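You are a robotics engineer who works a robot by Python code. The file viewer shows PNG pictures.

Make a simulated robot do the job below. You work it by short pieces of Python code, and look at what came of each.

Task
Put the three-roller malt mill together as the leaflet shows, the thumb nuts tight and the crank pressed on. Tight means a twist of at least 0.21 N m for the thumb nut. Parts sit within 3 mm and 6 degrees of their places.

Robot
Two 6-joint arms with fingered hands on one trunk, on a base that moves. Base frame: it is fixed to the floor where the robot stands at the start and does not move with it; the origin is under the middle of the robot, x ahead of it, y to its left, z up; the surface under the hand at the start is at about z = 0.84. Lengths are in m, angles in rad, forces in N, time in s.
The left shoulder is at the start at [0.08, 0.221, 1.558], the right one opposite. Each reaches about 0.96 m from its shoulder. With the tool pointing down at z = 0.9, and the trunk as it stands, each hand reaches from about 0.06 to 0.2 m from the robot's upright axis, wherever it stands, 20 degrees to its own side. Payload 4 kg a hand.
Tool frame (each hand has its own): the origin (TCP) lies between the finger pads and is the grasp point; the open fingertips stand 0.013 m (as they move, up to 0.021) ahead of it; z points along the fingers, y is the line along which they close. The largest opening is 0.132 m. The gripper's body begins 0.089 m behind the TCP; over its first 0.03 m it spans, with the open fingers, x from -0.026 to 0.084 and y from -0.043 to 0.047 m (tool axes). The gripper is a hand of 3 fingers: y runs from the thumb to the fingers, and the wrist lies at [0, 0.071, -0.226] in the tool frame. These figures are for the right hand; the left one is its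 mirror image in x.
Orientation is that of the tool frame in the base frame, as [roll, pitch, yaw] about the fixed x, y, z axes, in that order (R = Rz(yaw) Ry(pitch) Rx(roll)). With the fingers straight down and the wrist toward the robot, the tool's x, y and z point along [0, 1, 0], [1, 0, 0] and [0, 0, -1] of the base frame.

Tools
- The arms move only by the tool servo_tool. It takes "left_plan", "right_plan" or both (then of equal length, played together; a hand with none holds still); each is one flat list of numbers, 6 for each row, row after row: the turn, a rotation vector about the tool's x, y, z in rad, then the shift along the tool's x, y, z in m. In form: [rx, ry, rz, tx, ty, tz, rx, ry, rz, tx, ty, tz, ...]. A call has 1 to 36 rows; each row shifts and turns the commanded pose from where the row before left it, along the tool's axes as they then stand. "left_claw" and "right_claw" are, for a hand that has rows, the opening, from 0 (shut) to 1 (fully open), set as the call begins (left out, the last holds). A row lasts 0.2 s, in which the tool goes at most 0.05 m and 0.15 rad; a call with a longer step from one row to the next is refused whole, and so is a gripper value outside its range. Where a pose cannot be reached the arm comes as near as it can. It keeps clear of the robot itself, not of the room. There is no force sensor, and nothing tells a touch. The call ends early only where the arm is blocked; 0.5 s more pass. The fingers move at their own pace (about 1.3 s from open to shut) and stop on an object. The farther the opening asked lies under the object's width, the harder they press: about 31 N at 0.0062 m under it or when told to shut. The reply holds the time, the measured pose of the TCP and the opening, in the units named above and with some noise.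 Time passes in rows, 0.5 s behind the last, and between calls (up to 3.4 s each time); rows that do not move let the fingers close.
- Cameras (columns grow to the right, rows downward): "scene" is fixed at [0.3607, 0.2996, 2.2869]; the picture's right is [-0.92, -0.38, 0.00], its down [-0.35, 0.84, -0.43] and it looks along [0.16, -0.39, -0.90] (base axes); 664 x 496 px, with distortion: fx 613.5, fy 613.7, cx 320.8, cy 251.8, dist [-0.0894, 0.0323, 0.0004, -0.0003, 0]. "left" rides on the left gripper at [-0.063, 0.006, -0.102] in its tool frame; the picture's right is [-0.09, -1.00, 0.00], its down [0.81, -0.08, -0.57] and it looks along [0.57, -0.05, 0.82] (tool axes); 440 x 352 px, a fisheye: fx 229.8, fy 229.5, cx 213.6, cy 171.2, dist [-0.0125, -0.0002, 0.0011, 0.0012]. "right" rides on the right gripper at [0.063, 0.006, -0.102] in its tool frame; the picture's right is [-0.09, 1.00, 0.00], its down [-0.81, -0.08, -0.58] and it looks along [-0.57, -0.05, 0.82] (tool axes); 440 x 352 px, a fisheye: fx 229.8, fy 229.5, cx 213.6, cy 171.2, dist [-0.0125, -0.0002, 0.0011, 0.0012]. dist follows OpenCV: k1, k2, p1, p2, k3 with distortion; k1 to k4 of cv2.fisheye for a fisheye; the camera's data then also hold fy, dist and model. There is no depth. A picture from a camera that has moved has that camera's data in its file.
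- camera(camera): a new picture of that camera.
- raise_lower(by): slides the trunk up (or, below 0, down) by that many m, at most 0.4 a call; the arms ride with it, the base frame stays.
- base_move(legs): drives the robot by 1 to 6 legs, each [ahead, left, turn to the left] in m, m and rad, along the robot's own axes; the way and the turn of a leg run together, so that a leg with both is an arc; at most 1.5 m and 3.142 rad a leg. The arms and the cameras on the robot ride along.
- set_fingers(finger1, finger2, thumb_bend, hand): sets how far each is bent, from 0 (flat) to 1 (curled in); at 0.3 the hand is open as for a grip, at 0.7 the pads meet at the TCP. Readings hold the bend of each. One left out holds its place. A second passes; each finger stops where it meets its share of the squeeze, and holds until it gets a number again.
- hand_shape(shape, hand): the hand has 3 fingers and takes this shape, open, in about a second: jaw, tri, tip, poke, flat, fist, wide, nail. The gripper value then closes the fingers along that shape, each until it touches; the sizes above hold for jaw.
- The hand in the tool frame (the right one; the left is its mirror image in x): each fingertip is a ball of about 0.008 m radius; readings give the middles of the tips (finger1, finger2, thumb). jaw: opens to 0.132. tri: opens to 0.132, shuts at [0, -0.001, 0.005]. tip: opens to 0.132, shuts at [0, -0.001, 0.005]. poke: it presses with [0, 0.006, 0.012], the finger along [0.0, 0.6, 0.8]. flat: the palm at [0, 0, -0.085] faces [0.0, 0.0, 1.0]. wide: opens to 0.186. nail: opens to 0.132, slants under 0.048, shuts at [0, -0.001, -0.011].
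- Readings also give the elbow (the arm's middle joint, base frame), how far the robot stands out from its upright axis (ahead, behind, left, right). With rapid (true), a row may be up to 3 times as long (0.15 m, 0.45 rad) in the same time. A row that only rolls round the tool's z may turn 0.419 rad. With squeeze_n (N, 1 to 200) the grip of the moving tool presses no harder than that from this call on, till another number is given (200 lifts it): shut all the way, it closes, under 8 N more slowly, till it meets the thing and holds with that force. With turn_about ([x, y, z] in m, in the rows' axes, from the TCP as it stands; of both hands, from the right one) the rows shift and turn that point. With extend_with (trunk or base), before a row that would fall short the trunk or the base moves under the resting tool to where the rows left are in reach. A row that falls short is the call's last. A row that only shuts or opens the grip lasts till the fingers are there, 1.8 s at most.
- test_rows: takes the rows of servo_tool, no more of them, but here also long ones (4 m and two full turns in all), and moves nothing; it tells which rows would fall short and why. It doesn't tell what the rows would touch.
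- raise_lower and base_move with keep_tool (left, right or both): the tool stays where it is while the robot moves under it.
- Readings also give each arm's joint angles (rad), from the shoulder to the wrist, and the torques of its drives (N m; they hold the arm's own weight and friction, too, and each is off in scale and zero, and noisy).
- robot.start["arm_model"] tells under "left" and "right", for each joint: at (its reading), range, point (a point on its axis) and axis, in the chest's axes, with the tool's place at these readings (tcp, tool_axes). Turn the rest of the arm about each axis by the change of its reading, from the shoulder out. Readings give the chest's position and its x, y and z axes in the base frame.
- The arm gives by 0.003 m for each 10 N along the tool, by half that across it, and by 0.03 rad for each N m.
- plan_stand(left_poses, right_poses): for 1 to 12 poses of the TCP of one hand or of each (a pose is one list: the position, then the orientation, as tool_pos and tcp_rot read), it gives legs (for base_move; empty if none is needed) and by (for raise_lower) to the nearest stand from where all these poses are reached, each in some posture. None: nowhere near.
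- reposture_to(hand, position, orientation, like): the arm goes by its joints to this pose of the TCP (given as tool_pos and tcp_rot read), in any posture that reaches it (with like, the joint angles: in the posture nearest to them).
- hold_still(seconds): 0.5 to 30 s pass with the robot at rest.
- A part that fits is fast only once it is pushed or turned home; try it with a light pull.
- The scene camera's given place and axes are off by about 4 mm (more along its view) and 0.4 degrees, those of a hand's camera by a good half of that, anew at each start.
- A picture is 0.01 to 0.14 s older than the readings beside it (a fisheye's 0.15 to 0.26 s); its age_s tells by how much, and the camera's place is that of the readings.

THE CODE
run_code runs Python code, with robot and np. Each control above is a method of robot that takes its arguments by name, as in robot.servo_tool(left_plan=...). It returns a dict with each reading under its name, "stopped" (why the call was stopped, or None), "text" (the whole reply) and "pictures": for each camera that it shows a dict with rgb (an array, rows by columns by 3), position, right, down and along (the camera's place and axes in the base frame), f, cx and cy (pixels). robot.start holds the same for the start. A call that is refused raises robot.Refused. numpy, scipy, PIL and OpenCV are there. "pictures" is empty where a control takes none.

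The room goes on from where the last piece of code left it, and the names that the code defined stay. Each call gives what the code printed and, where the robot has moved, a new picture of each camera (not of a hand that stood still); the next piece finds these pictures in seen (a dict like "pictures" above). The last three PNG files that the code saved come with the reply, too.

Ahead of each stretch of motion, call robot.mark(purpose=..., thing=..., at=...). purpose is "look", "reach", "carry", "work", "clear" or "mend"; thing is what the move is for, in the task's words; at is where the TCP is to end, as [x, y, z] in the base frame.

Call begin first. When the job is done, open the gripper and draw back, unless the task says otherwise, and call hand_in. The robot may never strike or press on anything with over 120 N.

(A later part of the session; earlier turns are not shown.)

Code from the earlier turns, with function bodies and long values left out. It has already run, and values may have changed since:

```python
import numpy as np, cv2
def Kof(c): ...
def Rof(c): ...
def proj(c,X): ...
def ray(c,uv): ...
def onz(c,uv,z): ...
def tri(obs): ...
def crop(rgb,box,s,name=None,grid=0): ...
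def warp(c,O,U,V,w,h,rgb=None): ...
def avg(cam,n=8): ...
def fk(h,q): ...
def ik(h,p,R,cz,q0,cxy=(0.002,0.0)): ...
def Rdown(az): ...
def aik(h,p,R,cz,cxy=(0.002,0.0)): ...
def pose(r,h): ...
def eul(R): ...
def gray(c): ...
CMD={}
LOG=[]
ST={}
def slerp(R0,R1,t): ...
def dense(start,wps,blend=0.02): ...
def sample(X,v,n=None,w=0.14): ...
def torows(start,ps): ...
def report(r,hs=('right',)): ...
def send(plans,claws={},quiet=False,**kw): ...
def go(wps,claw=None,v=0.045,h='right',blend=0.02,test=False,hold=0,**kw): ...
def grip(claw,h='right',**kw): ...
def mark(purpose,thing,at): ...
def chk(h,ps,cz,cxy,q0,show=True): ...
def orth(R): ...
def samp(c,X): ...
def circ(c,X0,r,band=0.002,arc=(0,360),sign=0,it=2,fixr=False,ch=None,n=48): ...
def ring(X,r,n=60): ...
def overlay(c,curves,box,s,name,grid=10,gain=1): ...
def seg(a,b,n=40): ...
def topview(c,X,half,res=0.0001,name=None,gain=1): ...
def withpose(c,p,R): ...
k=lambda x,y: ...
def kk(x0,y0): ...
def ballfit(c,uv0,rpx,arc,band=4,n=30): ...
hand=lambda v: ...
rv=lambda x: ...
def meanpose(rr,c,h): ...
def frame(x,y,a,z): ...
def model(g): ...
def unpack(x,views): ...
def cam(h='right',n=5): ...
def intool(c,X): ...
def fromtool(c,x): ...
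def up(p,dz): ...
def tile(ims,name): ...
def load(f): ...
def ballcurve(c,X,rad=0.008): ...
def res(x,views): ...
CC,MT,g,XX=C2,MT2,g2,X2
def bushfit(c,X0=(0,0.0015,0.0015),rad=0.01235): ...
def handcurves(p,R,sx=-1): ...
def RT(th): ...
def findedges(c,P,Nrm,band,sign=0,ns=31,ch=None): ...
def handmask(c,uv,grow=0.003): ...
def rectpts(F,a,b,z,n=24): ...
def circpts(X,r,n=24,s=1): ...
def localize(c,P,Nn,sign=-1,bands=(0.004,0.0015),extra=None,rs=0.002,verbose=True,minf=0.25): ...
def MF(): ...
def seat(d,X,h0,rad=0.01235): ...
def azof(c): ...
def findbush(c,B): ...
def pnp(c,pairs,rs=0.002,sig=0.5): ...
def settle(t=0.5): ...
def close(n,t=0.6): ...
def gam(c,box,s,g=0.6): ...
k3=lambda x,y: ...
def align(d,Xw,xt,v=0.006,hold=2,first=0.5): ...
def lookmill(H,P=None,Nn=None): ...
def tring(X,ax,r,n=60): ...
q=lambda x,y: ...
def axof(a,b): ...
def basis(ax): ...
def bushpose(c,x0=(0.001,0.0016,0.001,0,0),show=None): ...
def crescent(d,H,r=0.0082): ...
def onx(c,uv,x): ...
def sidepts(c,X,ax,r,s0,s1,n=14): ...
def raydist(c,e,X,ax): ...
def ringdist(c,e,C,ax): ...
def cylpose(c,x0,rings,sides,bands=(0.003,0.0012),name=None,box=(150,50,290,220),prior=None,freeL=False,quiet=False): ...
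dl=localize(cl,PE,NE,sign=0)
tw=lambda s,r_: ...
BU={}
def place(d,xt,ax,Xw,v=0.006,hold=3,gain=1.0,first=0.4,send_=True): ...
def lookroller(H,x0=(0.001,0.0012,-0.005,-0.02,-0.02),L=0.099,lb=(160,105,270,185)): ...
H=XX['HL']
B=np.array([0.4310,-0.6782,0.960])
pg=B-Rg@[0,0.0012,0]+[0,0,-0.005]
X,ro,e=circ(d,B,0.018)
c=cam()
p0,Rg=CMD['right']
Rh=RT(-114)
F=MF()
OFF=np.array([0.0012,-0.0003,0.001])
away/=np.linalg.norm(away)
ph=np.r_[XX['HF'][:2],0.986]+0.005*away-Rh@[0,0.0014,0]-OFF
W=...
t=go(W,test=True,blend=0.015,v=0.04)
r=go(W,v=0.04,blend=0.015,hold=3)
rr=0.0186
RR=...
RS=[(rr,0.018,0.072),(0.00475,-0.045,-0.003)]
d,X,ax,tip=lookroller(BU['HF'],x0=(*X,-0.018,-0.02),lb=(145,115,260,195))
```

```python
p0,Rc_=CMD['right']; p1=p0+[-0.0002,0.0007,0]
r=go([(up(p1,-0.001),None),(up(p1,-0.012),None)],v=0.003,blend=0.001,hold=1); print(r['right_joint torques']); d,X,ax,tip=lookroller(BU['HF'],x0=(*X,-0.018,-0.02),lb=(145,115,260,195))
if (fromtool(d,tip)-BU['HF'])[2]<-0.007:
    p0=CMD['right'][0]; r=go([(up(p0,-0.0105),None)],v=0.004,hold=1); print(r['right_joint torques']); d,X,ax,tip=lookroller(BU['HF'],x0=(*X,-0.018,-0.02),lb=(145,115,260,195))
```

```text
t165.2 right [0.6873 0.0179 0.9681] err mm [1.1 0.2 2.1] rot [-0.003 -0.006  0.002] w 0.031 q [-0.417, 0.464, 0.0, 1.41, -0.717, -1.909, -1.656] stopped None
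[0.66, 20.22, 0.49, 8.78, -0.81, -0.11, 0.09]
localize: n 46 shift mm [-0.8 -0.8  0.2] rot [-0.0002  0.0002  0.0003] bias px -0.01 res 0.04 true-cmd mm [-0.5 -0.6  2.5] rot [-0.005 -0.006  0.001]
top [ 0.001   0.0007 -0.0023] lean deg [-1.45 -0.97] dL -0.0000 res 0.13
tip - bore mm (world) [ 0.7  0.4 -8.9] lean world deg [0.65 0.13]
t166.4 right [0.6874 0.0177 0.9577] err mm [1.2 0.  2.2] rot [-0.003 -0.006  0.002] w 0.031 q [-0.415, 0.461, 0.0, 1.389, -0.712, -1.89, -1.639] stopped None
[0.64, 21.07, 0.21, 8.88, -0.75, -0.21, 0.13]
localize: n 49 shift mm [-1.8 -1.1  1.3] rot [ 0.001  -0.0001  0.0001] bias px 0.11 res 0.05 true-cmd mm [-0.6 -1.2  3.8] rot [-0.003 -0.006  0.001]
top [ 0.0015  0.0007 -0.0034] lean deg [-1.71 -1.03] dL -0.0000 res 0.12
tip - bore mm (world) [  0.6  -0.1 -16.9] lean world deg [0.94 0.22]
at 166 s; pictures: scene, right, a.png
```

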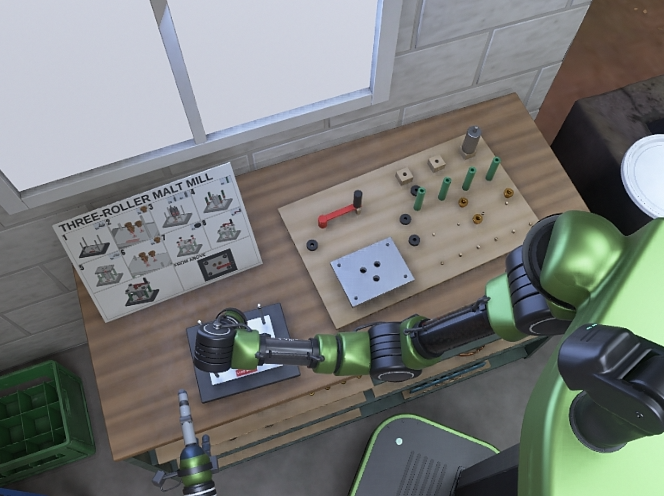

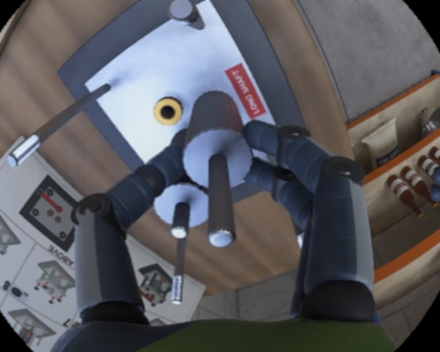

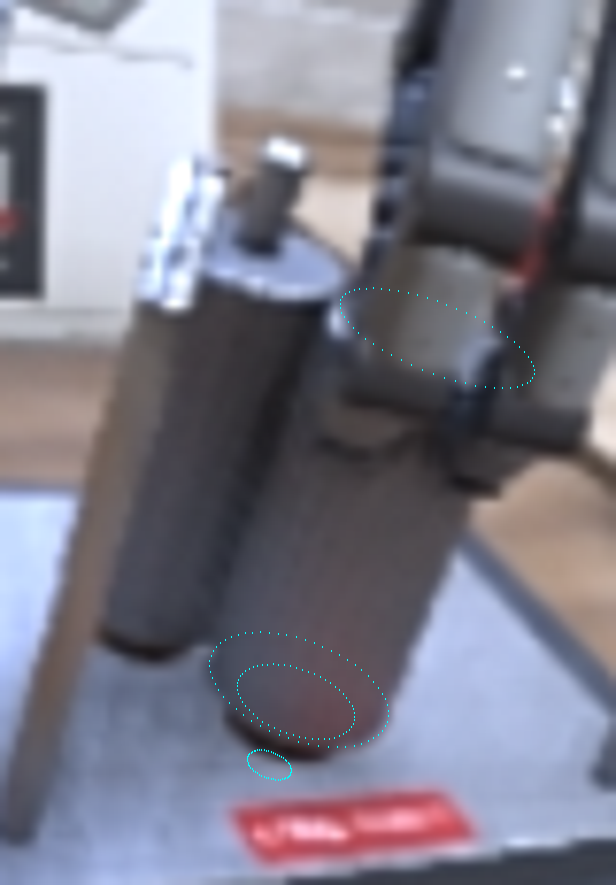

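```python
p0=CMD['right'][0]; mark('clear','long-shaft roller',up(p0,0.09))
r=grip(0.36)
B=np.array([0.3630,-0.7500,0.960]); Rg=Rdown(78); pg=B-Rg@[0,0.0012,0]+[0,0,-0.005]
W=[(up(p0,0.028),None),(np.r_[p0[:2],1.05],RT(-95)),(np.array([0.54,-0.38,1.05]),Rdown(108)),(up(pg,0.075),Rg),(up(pg,0.022),Rg)]
t=go(W,test=True,blend=0.015); assert 'short' not in t['text']
mark('reach','idler roller',pg)
r=go(W,hold=2,blend=0.015)
c=cam(); X,ro,e=circ(c,B,0.018,band=0.004); print(X,ro,e,intool(c,X),c['tips'])
overlay(c,[ring(X,ro),ring(up(X,-0.08),ro),ring(up(X,0.019),0.005)]+[XX[n] for n in ('nut2','nut3','nut4','s1','s2','s3','s4','bushB','knob')],(0,0,440,300),3,'a.png',20,gain=1.3)
cl=cam('left',10); v=withpose(cl,dl['position'],Rof(dl))
overlay(v,[ring(up(XX[n],z),0.0187) for n in ('HL','HF') for z in (0.008,0.088)]+[ring(up(XX['HF'],0.139),0.0047)],(145,105,275,195),8,None,0,gain=1.6).rotate(90,expand=True).save('b.png')
```

```text
t167.6 right [0.6871 0.0172 0.9568] err mm [ 0.9 -0.5  1.3] rot [-0.003 -0.006  0.002] w 0.0482 q [-0.415, 0.463, 0.0, 1.382, -0.71, -1.887, -1.635] stopped None
25 every row is in reach
right fingertips at the last pose, as now bent (base frame): [[0.359, -0.718, 0.973], [0.382, -0.724, 0.973], [0.357, -0.784, 0.974]]
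t174.0 right [ 0.364  -0.7518  0.9769] err mm [ 1.2 -0.6 -0.1] rot [ 0.001 -0.003 -0.001] w 0.0466 q [1.215, 0.593, 0.0, 1.22, -0.37, -1.216, -2.557] stopped None
[ 0.3637 -0.7511  0.96  ] 0.01809938555665791 0.34388817621536083 [0.0005 0.0003 0.0166] [[ 0.0117  0.0324  0.006 ]
 [-0.0116  0.0305  0.0046]
 [ 0.0007 -0.0329  0.0042]]
at 174 s; pictures: scene, right, a.png, b.png
```

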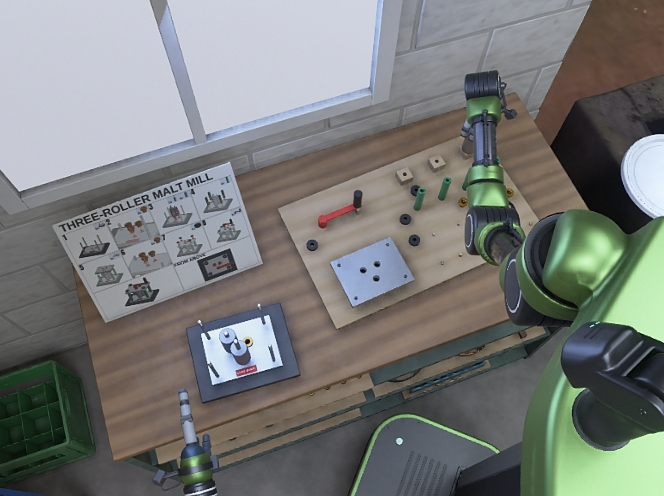

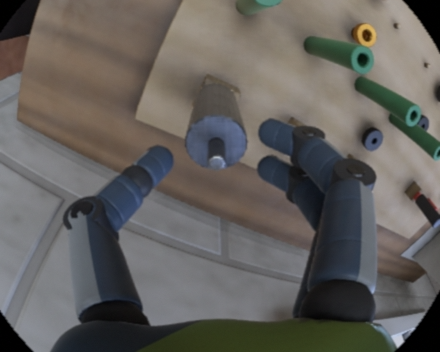

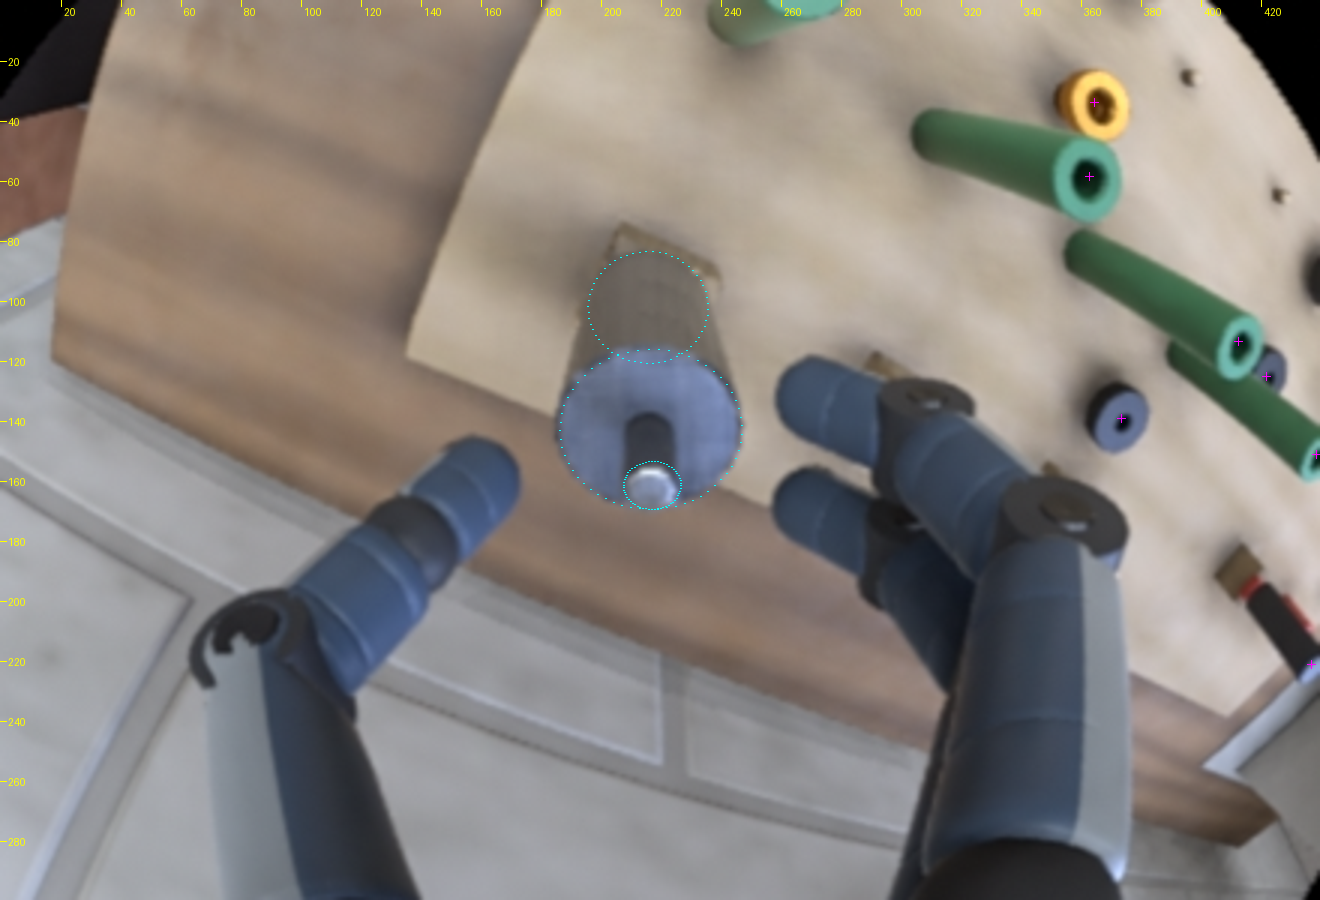

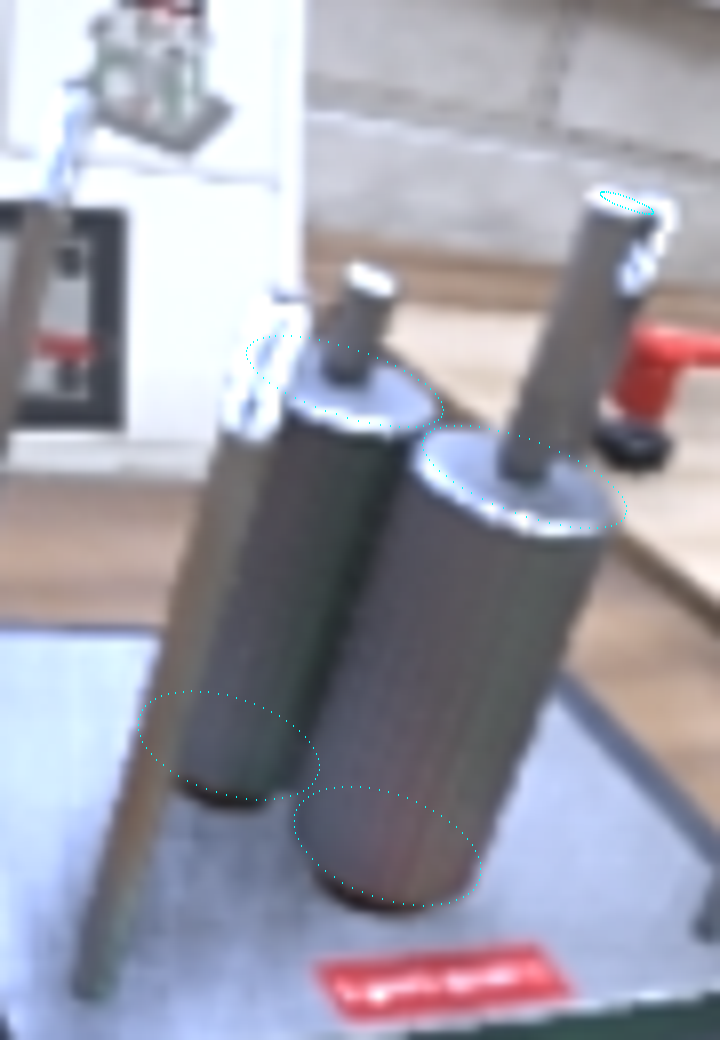

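```python
import dis
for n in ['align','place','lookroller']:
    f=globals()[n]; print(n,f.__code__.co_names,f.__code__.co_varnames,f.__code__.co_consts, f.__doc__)
dis.dis(align)
print(X,intool(c,X),CMD['right'])
tile([crop(c['rgb'],(0,0,440,352),2),],'a.png')
```

```text
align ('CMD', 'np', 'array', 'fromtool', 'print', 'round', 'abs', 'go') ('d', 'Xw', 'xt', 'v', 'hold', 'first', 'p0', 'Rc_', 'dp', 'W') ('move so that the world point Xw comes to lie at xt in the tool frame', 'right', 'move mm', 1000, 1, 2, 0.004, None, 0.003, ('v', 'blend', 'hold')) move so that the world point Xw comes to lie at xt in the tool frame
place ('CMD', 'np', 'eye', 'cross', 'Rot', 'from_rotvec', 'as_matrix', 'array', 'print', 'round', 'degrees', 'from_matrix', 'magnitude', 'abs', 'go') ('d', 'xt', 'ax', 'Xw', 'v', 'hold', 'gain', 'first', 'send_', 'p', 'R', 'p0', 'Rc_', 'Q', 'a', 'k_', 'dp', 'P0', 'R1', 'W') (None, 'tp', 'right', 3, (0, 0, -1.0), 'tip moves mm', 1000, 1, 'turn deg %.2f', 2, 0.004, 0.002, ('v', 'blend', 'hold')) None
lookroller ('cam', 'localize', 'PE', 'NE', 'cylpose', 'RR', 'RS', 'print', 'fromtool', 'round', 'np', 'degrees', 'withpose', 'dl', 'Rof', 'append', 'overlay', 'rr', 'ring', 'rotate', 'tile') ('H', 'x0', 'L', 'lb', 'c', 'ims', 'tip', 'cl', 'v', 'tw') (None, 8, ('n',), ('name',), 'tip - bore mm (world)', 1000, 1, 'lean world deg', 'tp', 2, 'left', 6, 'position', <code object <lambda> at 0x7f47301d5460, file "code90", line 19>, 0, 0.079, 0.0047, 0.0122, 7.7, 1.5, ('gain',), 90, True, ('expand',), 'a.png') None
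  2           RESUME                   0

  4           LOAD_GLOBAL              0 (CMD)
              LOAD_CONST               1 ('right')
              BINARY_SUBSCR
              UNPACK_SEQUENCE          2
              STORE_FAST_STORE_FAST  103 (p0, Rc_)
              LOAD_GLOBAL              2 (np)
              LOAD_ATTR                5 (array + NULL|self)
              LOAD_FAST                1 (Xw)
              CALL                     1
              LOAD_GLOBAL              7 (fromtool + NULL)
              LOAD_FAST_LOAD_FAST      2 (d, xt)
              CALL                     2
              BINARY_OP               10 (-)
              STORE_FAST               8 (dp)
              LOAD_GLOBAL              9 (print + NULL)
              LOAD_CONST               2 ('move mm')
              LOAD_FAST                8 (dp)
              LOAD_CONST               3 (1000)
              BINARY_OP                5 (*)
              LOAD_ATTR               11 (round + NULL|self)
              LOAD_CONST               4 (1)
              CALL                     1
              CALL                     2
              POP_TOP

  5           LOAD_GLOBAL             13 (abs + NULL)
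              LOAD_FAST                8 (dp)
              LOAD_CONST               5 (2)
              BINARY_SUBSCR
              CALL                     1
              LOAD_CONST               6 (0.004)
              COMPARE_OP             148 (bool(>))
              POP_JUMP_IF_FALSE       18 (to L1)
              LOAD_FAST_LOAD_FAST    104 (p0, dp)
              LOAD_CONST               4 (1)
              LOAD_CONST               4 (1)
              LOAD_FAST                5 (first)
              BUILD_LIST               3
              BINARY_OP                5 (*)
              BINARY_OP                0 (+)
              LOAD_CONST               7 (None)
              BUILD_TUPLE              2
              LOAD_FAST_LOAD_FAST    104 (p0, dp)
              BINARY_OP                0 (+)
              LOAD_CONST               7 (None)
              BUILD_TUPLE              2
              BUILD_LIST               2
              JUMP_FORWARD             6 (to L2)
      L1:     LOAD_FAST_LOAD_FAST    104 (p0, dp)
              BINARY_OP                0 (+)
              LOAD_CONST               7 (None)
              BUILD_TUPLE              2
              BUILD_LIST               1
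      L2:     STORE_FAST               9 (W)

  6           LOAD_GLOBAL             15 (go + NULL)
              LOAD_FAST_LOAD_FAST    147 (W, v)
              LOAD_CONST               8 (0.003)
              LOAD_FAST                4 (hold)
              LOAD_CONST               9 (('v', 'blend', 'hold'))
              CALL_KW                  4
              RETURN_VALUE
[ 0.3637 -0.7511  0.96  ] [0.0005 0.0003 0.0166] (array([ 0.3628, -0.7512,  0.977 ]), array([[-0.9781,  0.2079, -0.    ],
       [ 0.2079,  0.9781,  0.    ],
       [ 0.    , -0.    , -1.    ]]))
at 174 s; pictures: a.png
```

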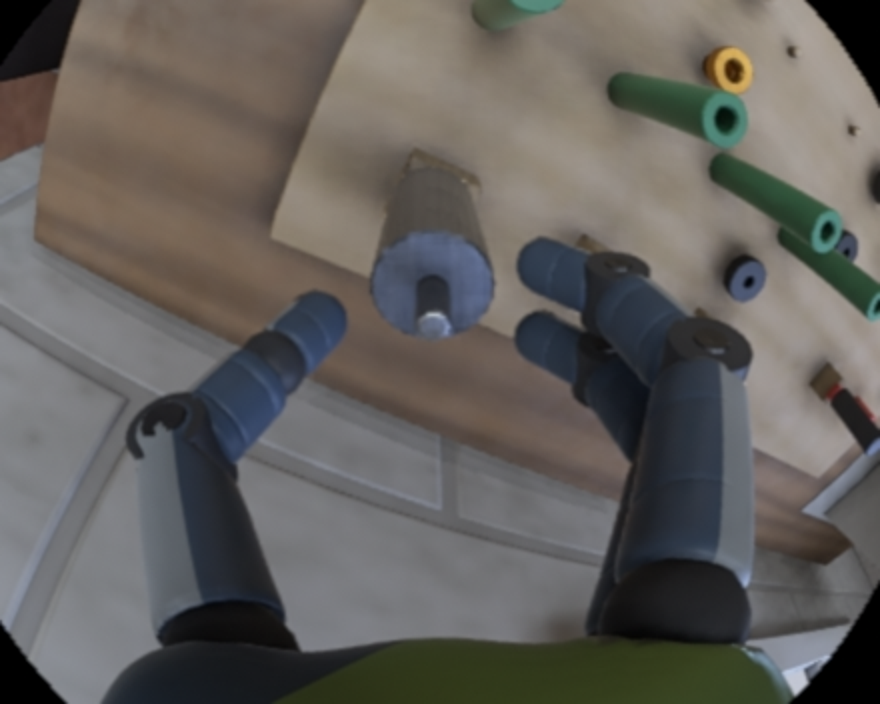

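```python
mark('reach','idler roller',up(X,-0.004))
align(c,X,[0.0001,0.0012,-0.004],v=0.012,hold=0)
close(25)
c=cam('right'); ims=[]
xt,ax=cylpose(c,(0.0003,0.0015,-0.004,0,0),RR,RS,name=ims); tile(ims,'a.png')
print(RR,RS)
# test the carry
H=BU['HR']; away=F(np.cos(np.radians(30)),np.sin(np.radians(30)),0)-F(0,0,0)
print(H,away,F(68,0,0) if False else '',F(0.068,0,0))
```

```text
move mm [ -0.5  -0.8 -20.6]
t175.2 right [ 0.3637 -0.7519  0.9565] err mm [1.5 0.  0.1] rot [ 0.001 -0.003 -0.001] w 0.0466 q [1.215, 0.59, 0.0, 1.168, -0.379, -1.166, -2.534] stopped None
w 0.0305 [[0.0123, 0.0228, 0.0053], [-0.0124, 0.0224, 0.0048], [0.0001, -0.0242, 0.0035]]
top [ 0.0021  0.0003 -0.0046] lean deg [-0.93 -0.17] dL 0.0000 res 0.17
Traceback (most recent call last):
  File "code104", line 5, in <module>
    xt,ax=cylpose(c,(0.0003,0.0015,-0.004,0,0),RR,RS,name=ims); tile(ims,'a.png')
                                                                ~~~~^^^^^^^^^^^^^
ValueError: max() iterable argument is empty
at 177 s; pictures: scene, right
```

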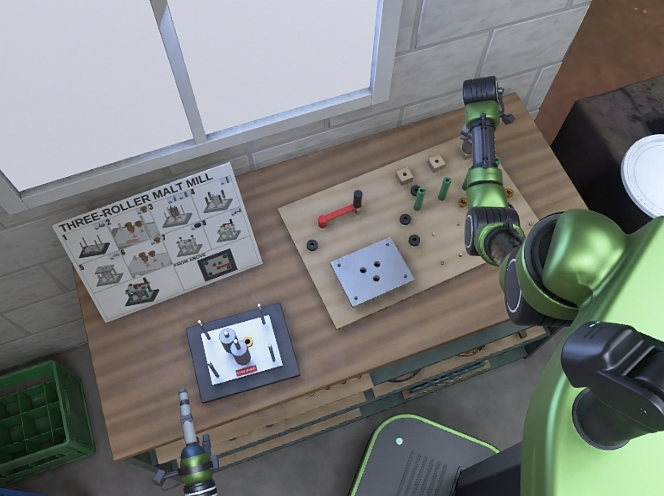

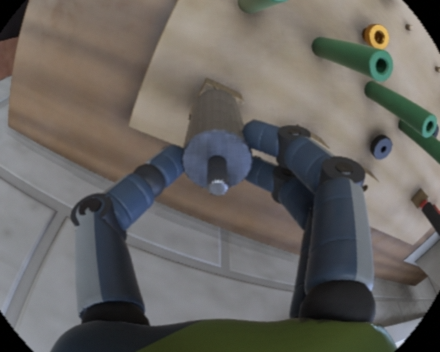

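```python
xt,ax=cylpose(c,(0.0003,0.0015,-0.004,0,0),RR,RS,name='a.png')
print(RR,RS)
print([ (round(l[1]['time_s']),l[1]['right_grip_width']) for l in LOG[-25:]])
H=BU['HR']; away=F(np.cos(np.radians(30)),np.sin(np.radians(30)),0)-F(0,0,0)
print(H,XX['HR'],away,F(0.068,0,0),XX['TFR'],XX['TBR'])
p0=CMD['right'][0]
hov=H+away*0.005-np.array([0.0007,-0.0012,0]); hov[2]=0.986
side=F(0.075,0.005,0); side[2]=1.06
pre=F(0.045,0.015,0); pre[2]=1.035
W=[(up(p0,0.075),None),(np.r_[p0[:2]+[0.03,0.04],1.075],Rdown(85)),(np.array([0.56,-0.2,1.075]),Rdown(150)),(side,RT(-46)),(pre,RT(-46)),(up(hov,0.015),RT(-46)),(hov,RT(-46))]
t=go(W,test=True)
```

```text
top [ 0.0021  0.0003 -0.0046] lean deg [-0.93 -0.17] dL 0.0000 res 0.17
[(0.0005, 0.0185, array([ 85.    ,  91.3636,  97.7273, 104.0909, 110.4545, 116.8182, 123.1818, 129.5455, 135.9091, 142.2727, 148.6364, 155.    , 205.    , 211.3636,
       217.7273, 224.0909, 230.4545, 236.8182, 243.1818, 249.5455, 255.9091, 262.2727, 268.6364, 275.    ])), (0.0, 0.0179, array([-60.    , -51.5385, -43.0769, -34.6154, -26.1538, -17.6923,  -9.2308,  -0.7692,   7.6923,  16.1538,  24.6154,  33.0769,  41.5385,  50.    ])), (0.08, 0.0186, array([-65.    , -58.1579, -51.3158, -44.4737, -37.6316, -30.7895, -23.9474, -17.1053, -10.2632,  -3.4211,   3.4211,  10.2632,  17.1053,  23.9474,
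        30.7895,  37.6316,  44.4737,  51.3158,  58.1579,  65.    ]))] [(0.0186, 0.018, 0.072), (0.00475, -0.045, -0.003)]
[(118, 0.0166), (119, 0.0255), (120, 0.0249), (126, 0.0584), (127, 0.0584), (130, 0.0298), (132, 0.0298), (138, 0.0298), (139, 0.03), (141, 0.03), (142, 0.0299), (143, 0.0501), (145, 0.0502), (150, 0.0593), (152, 0.0593), (154, 0.0306), (156, 0.0306), (162, 0.0306), (164, 0.0306), (165, 0.031), (166, 0.031), (168, 0.0482), (174, 0.0466), (175, 0.0466), (177, 0.0305)]
[ 0.6928 -0.0216  0.8807] [ 0.6912 -0.0222  0.8732] [-0.3626 -0.9319  0.    ] [ 0.6466 -0.0437  0.8732] [ 0.6165 -0.0063  0.9974] [ 0.6766 -0.0813  0.9974]
23 every row is in reach
right fingertips at the last pose, as now bent (base frame): [[0.667, -0.034, 0.982], [0.671, -0.011, 0.982], [0.715, -0.028, 0.983]]
at 177 s; pictures: scene, a.png
```

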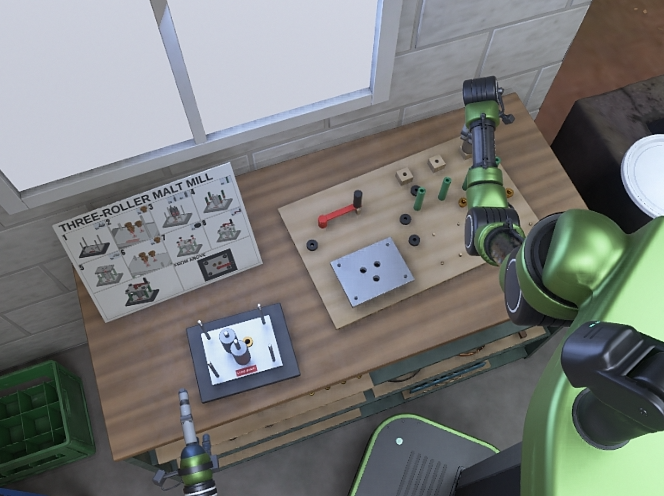

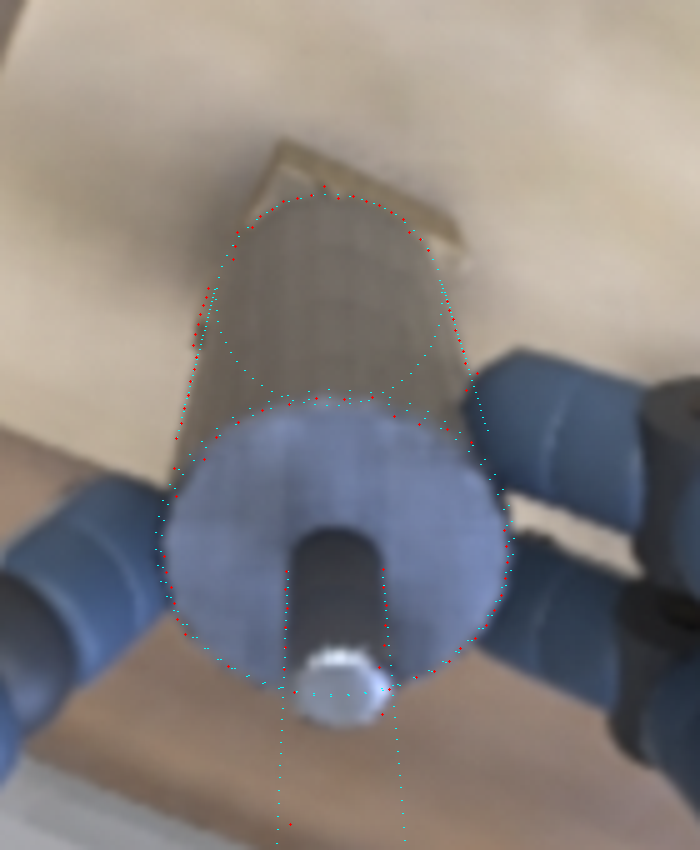

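```python
mark('carry','idler roller',up(H,0.076))
ps=sample(dense(CMD['right'],[(up(p0,0.024),None)]),0.010)[:-1]
sv=CMD['right']; ps2=sample(dense(ps[-1],W),0.045)
ps=ps+ps2+[ps2[-1]]*3
print(len(ps))
send({'right':ps[:36]})
d,tip,ax=lookroller(H)
```

```text
30
t184.0 right [ 0.6921 -0.0259  0.9854] err mm [ 1.8 -0.9 -0.6] rot [ 0.001 -0.002  0.004] w 0.0302 q [-0.26, 0.264, 0.0, 1.759, -0.246, -1.363, -2.791] stopped None
localize: n 55 shift mm [-1.3 -0.1  0. ] rot [-0.0001 -0.0003 -0.0004] bias px 0.07 res 0.08 true-cmd mm [ 1.  -1.2 -0.9] rot [ 0.001 -0.002  0.002]
top [ 0.      0.0005 -0.0017] lean deg [-0.56 -0.94] dL -0.0000 res 0.18
tip - bore mm (world) [-0.1 -3.8  7.1] lean world deg [1.14 0.47]
Traceback (most recent call last):
  File "code106", line 7, in <module>
    d,tip,ax=lookroller(H)
    ^^^^^^^^
ValueError: too many values to unpack (expected 3)
at 184 s; pictures: scene, right, a.png
```

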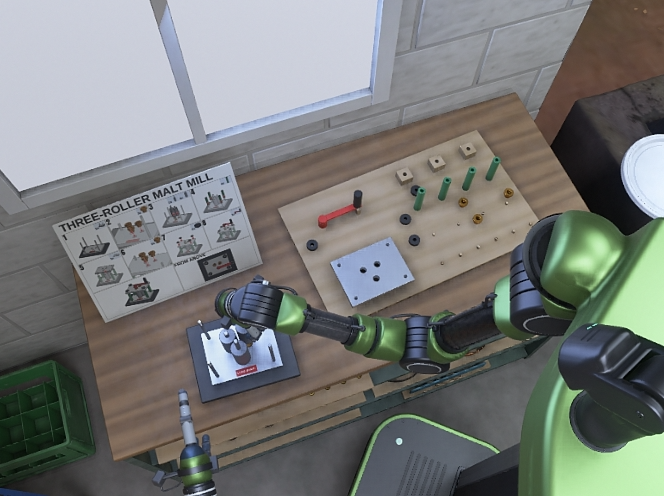

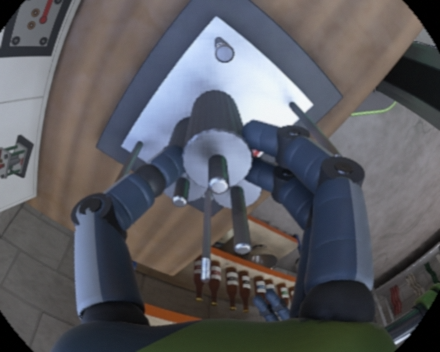

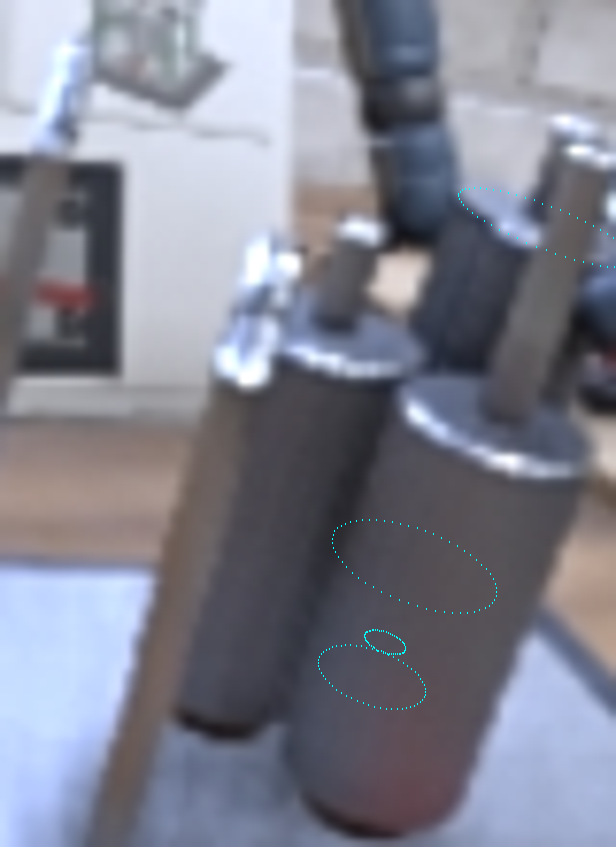

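```python
out=lookroller(H,x0=(0.0003,0.001,-0.003,-0.01,-0.015))
print([type(o) for o in out],out[1:])
d=out[0]
xt,ax=cylpose(d,(0.0003,0.001,-0.003,-0.01,-0.015),RR,RS,name='b.png')
```

```text
localize: n 55 shift mm [-1.3 -0.1  0. ] rot [-0.0001 -0.0002 -0.0004] bias px 0.07 res 0.08 true-cmd mm [ 1.  -1.2 -0.9] rot [ 0.001 -0.002  0.002]
top [ 0.0001  0.0005 -0.0019] lean deg [-0.64 -0.92] dL -0.0000 res 0.18
tip - bore mm (world) [-0.1 -3.8  7.2] lean world deg [1.13 0.55]
[<class 'dict'>, <class 'numpy.ndarray'>, <class 'numpy.ndarray'>, <class 'numpy.ndarray'>] (array([ 0.0001,  0.0005, -0.0019]), array([-0.0112, -0.0161,  0.9998]), array([-0.001 , -0.0011,  0.0971]))
top [ 0.0001  0.0005 -0.0019] lean deg [-0.64 -0.92] dL -0.0000 res 0.18
at 184 s; pictures: a.png, b.png
```

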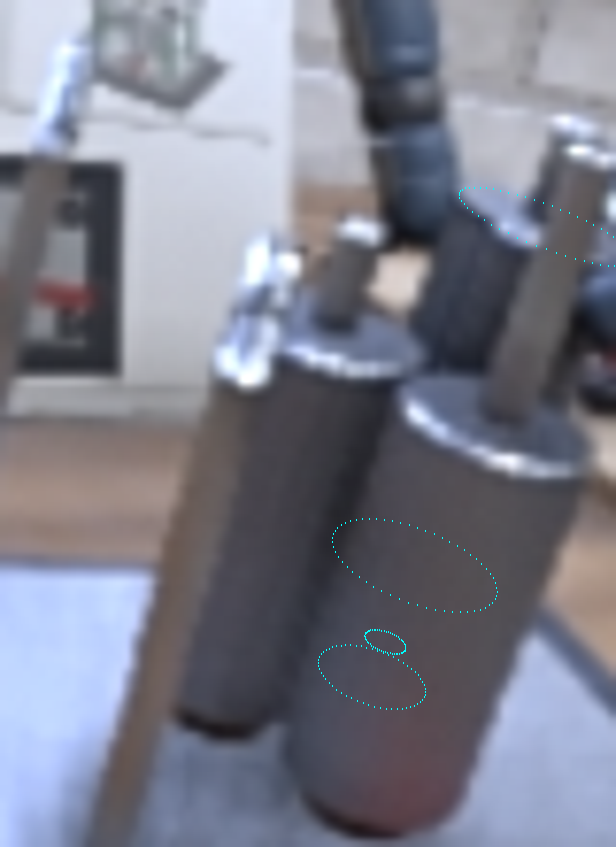

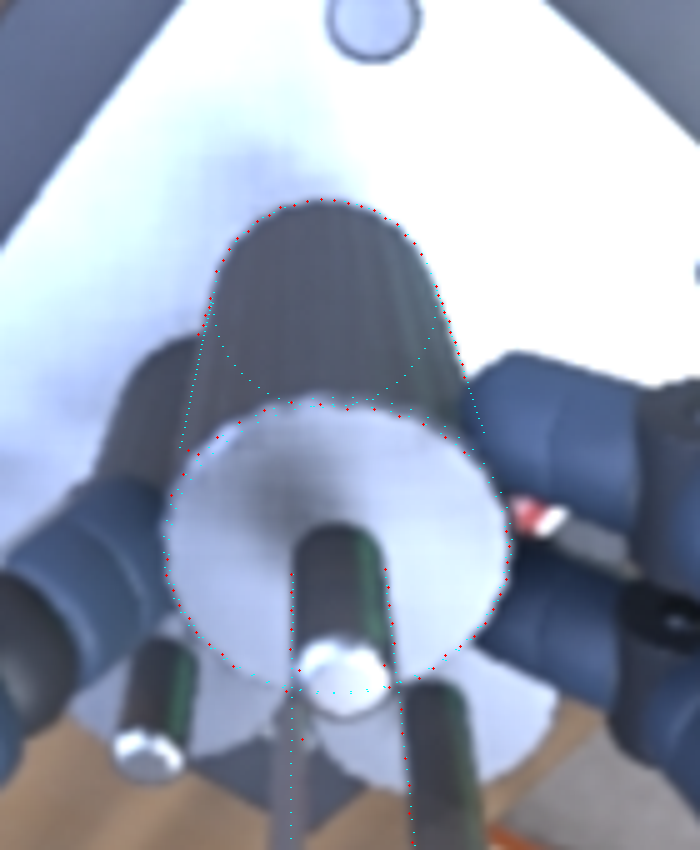

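```python
H=np.array([0.6919,-0.0220,0.8807]); d,top,ax,tip=out
place(d,tip,ax,up(H,0.002))
out=lookroller(H,x0=(0.0003,0.001,-0.003,-0.01,-0.015),lb=(150,95,285,195))
```

```text
tip moves mm [-0.8  3.4 -5.3] turn deg 1.26
t185.2 right [ 0.6928 -0.021   0.9815] err mm [ 1.4 -0.3  0.8] rot [ 0.004 -0.002  0.001] w 0.0302 q [-0.271, 0.278, 0.0, 1.733, -0.255, -1.37, -2.784] stopped None
localize: n 54 shift mm [-1.4 -1.5  0.4] rot [-0.0004 -0.001   0.001 ] bias px 0.30 res 0.05 true-cmd mm [ 0.5 -2.2  1.3] rot [ 0.003 -0.005  0.002]
top [-0.0002  0.0005 -0.0014] lean deg [-0.47 -1.07] dL -0.0000 res 0.18
tip - bore mm (world) [-0.1 -0.7  3.7] lean world deg [ 0.25 -0.03]
at 185 s; pictures: scene, right, a.png
```

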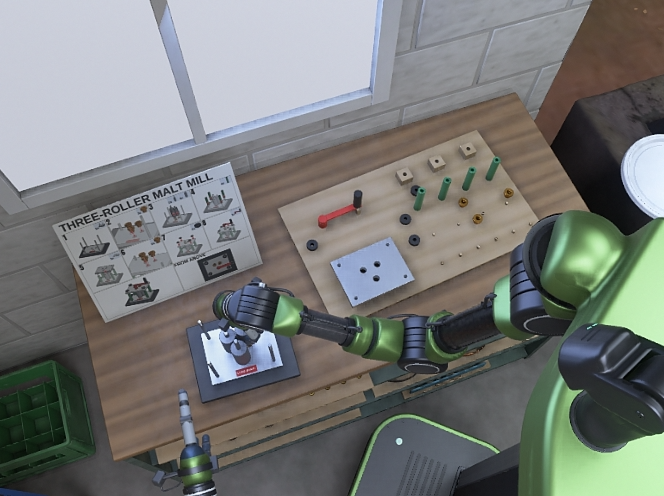

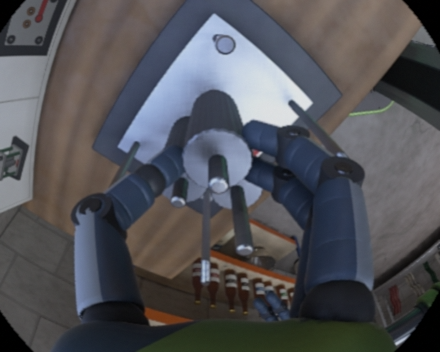

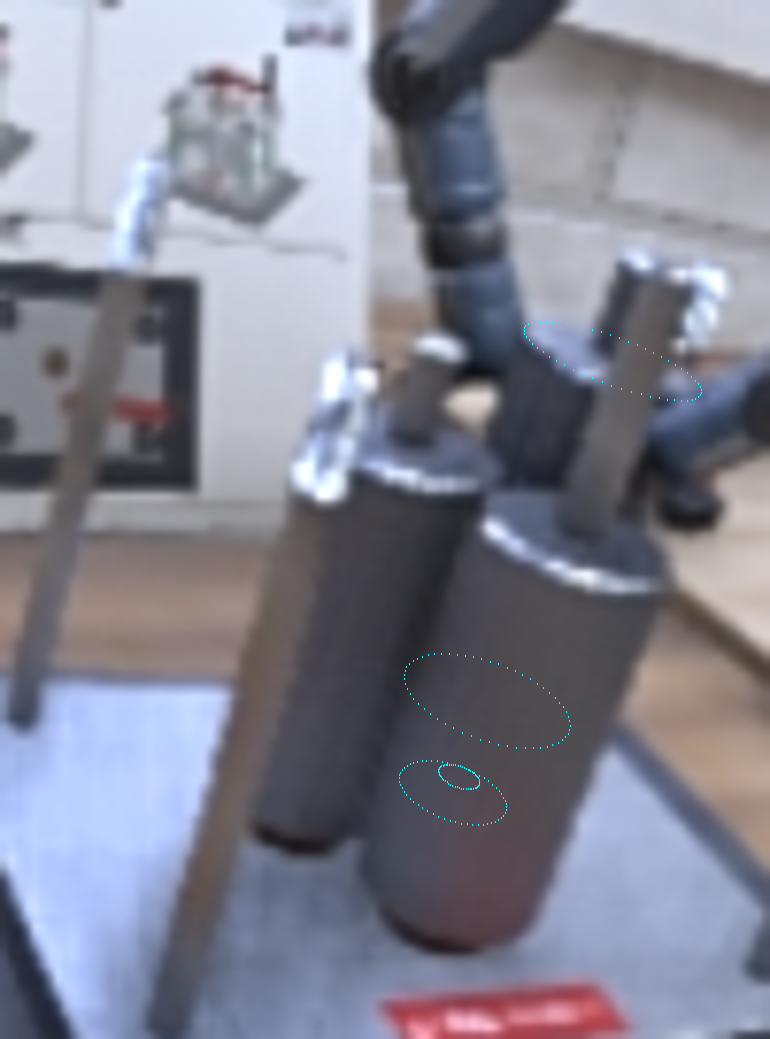

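```python
p=CMD['right'][0]
go([(p+[0,0.0004,-0.002],None),(p+[0,0.0004,-0.012],None)],v=0.005,blend=0.001,hold=1)
out=lookroller(H,x0=(0.0003,0.001,-0.003,-0.01,-0.015),lb=(150,95,285,195))
```

```text
t186.5 right [ 0.6924 -0.0212  0.9709] err mm [ 1.  -0.9  2.2] rot [ 0.004 -0.002  0.001] w 0.0302 q [-0.272, 0.269, 0.0, 1.714, -0.257, -1.344, -2.775] stopped None
localize: n 53 shift mm [-1.  -2.   1.5] rot [-0.0002  0.0001  0.0012] bias px 0.05 res 0.09 true-cmd mm [ 0.2 -2.1  3.8] rot [ 0.003 -0.003  0.003]
top [ 0.0002  0.0004 -0.0019] lean deg [-0.73 -0.93] dL -0.0000 res 0.18
tip - bore mm (world) [-0.6 -0.2 -5.2] lean world deg [0.08 0.23]
at 187 s; pictures: scene, right, a.png
```

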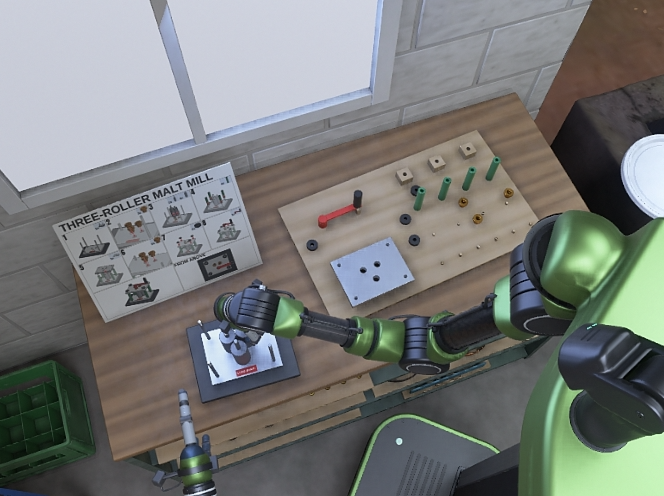

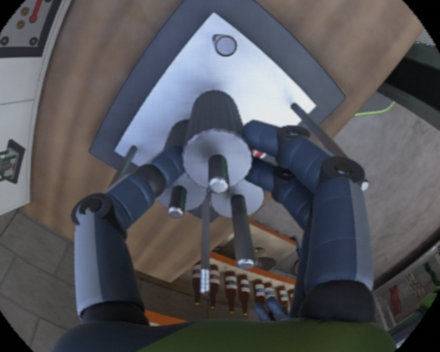

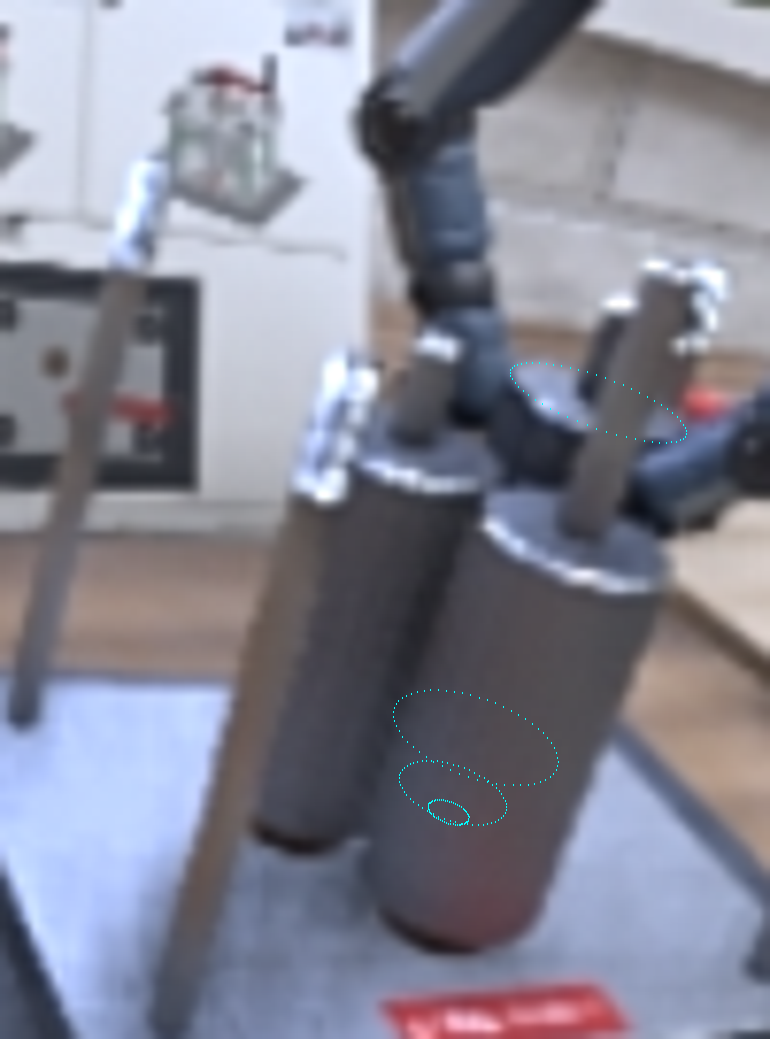

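```python
d=out[0]
print('rod FR in tool',intool(d,XX['TFR']),'rod BR',intool(d,XX['TBR']))
def lcam(n=6): return withpose(cam('left',n),dl['position'],Rof(dl))
cl=lcam()
im=overlay(cl,[XX['TFR'],XX['TBR'],XX['TFL'],XX['TBL']],(120,100,300,260),5,None,0,gain=1.5).rotate(90,expand=True)
im2=gam(d,(250,100,400,260),5)
tile([im,im2],'a.png'); print(ST['r']['right_joint torques'] if 'right_joint torques' in ST['r'] else ST['r'].keys())
```

```text
rod FR in tool [-0.0065  0.0769 -0.0237] rod BR [ 0.0605  0.0079 -0.0242]
[-0.09, 16.64, 0.4, 9.87, -0.45, 0.69, 0.13]
at 187 s; pictures: a.png
```

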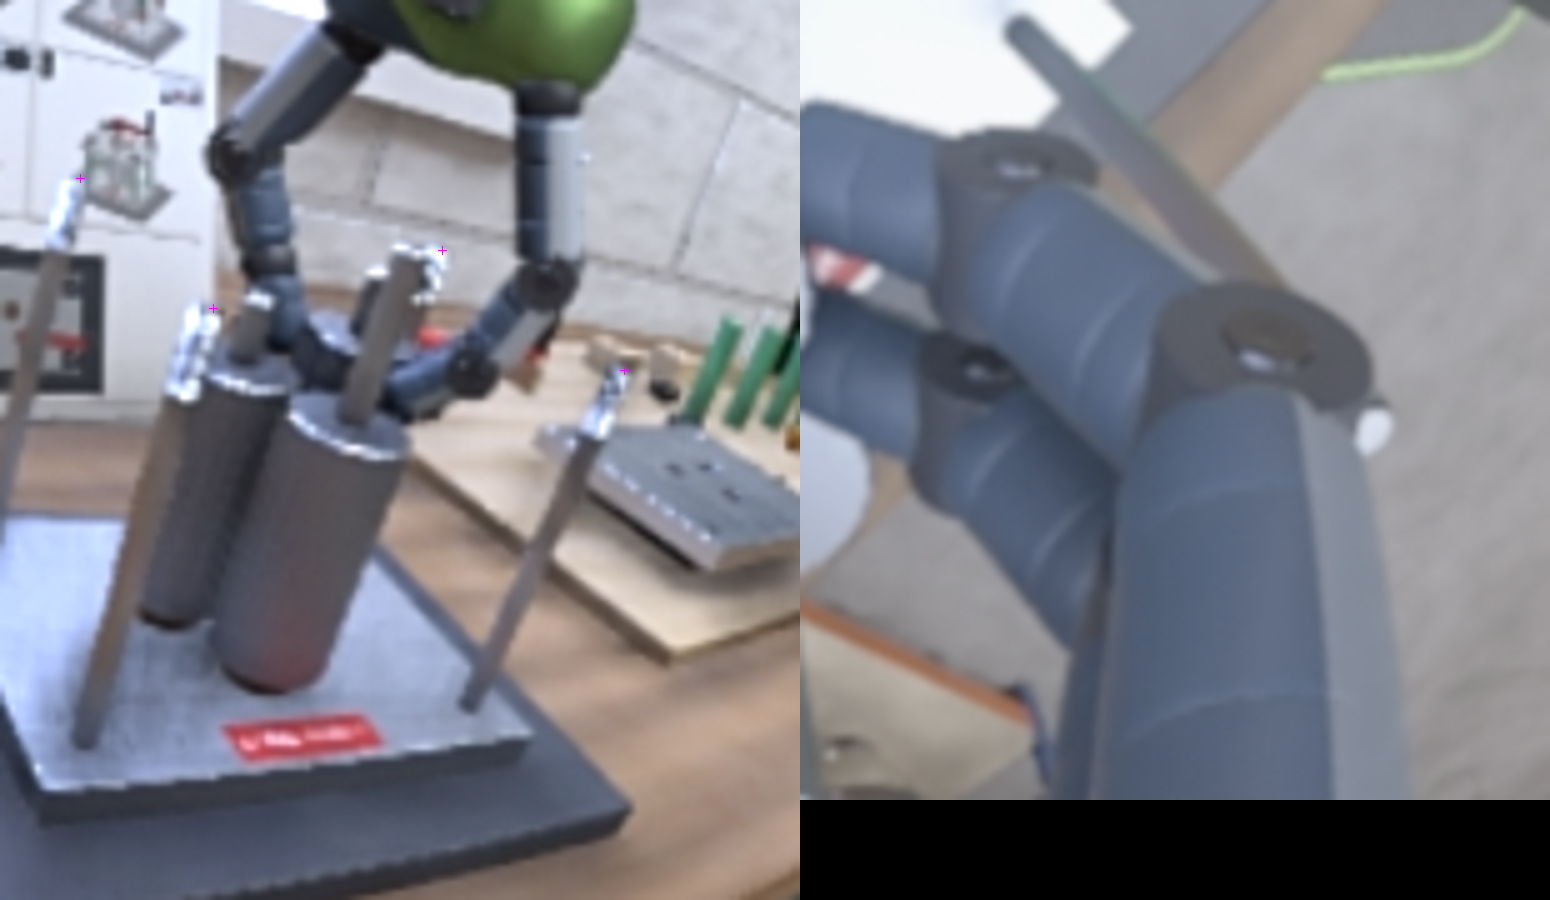

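```python
p=CMD['right'][0]
go([(p+[0.0002,0.0,-0.0105],None)],v=0.005,hold=1)
out=lookroller(H,x0=(0.0003,0.001,-0.003,-0.01,-0.015),lb=(150,95,285,195))
```

```text
t188.0 right [ 0.6925 -0.0198  0.9593] err mm [0.9 0.5 1.1] rot [ 0.004 -0.002  0.   ] w 0.0302 q [-0.272, 0.262, 0.0, 1.689, -0.26, -1.314, -2.766] stopped None
localize: n 53 shift mm [-1.1 -2.2  0.5] rot [ 0.0003 -0.0008  0.0002] bias px 0.11 res 0.06 true-cmd mm [ 0.6 -2.3  1.9] rot [ 0.004 -0.005  0.001]
top [ 0.002   0.0003 -0.0038] lean deg [-1.97 -0.83] dL -0.0000 res 0.12
tip - bore mm (world) [  0.1   0.  -15.6] lean world deg [0.21 1.52]
at 188 s; pictures: scene, right, a.png
```

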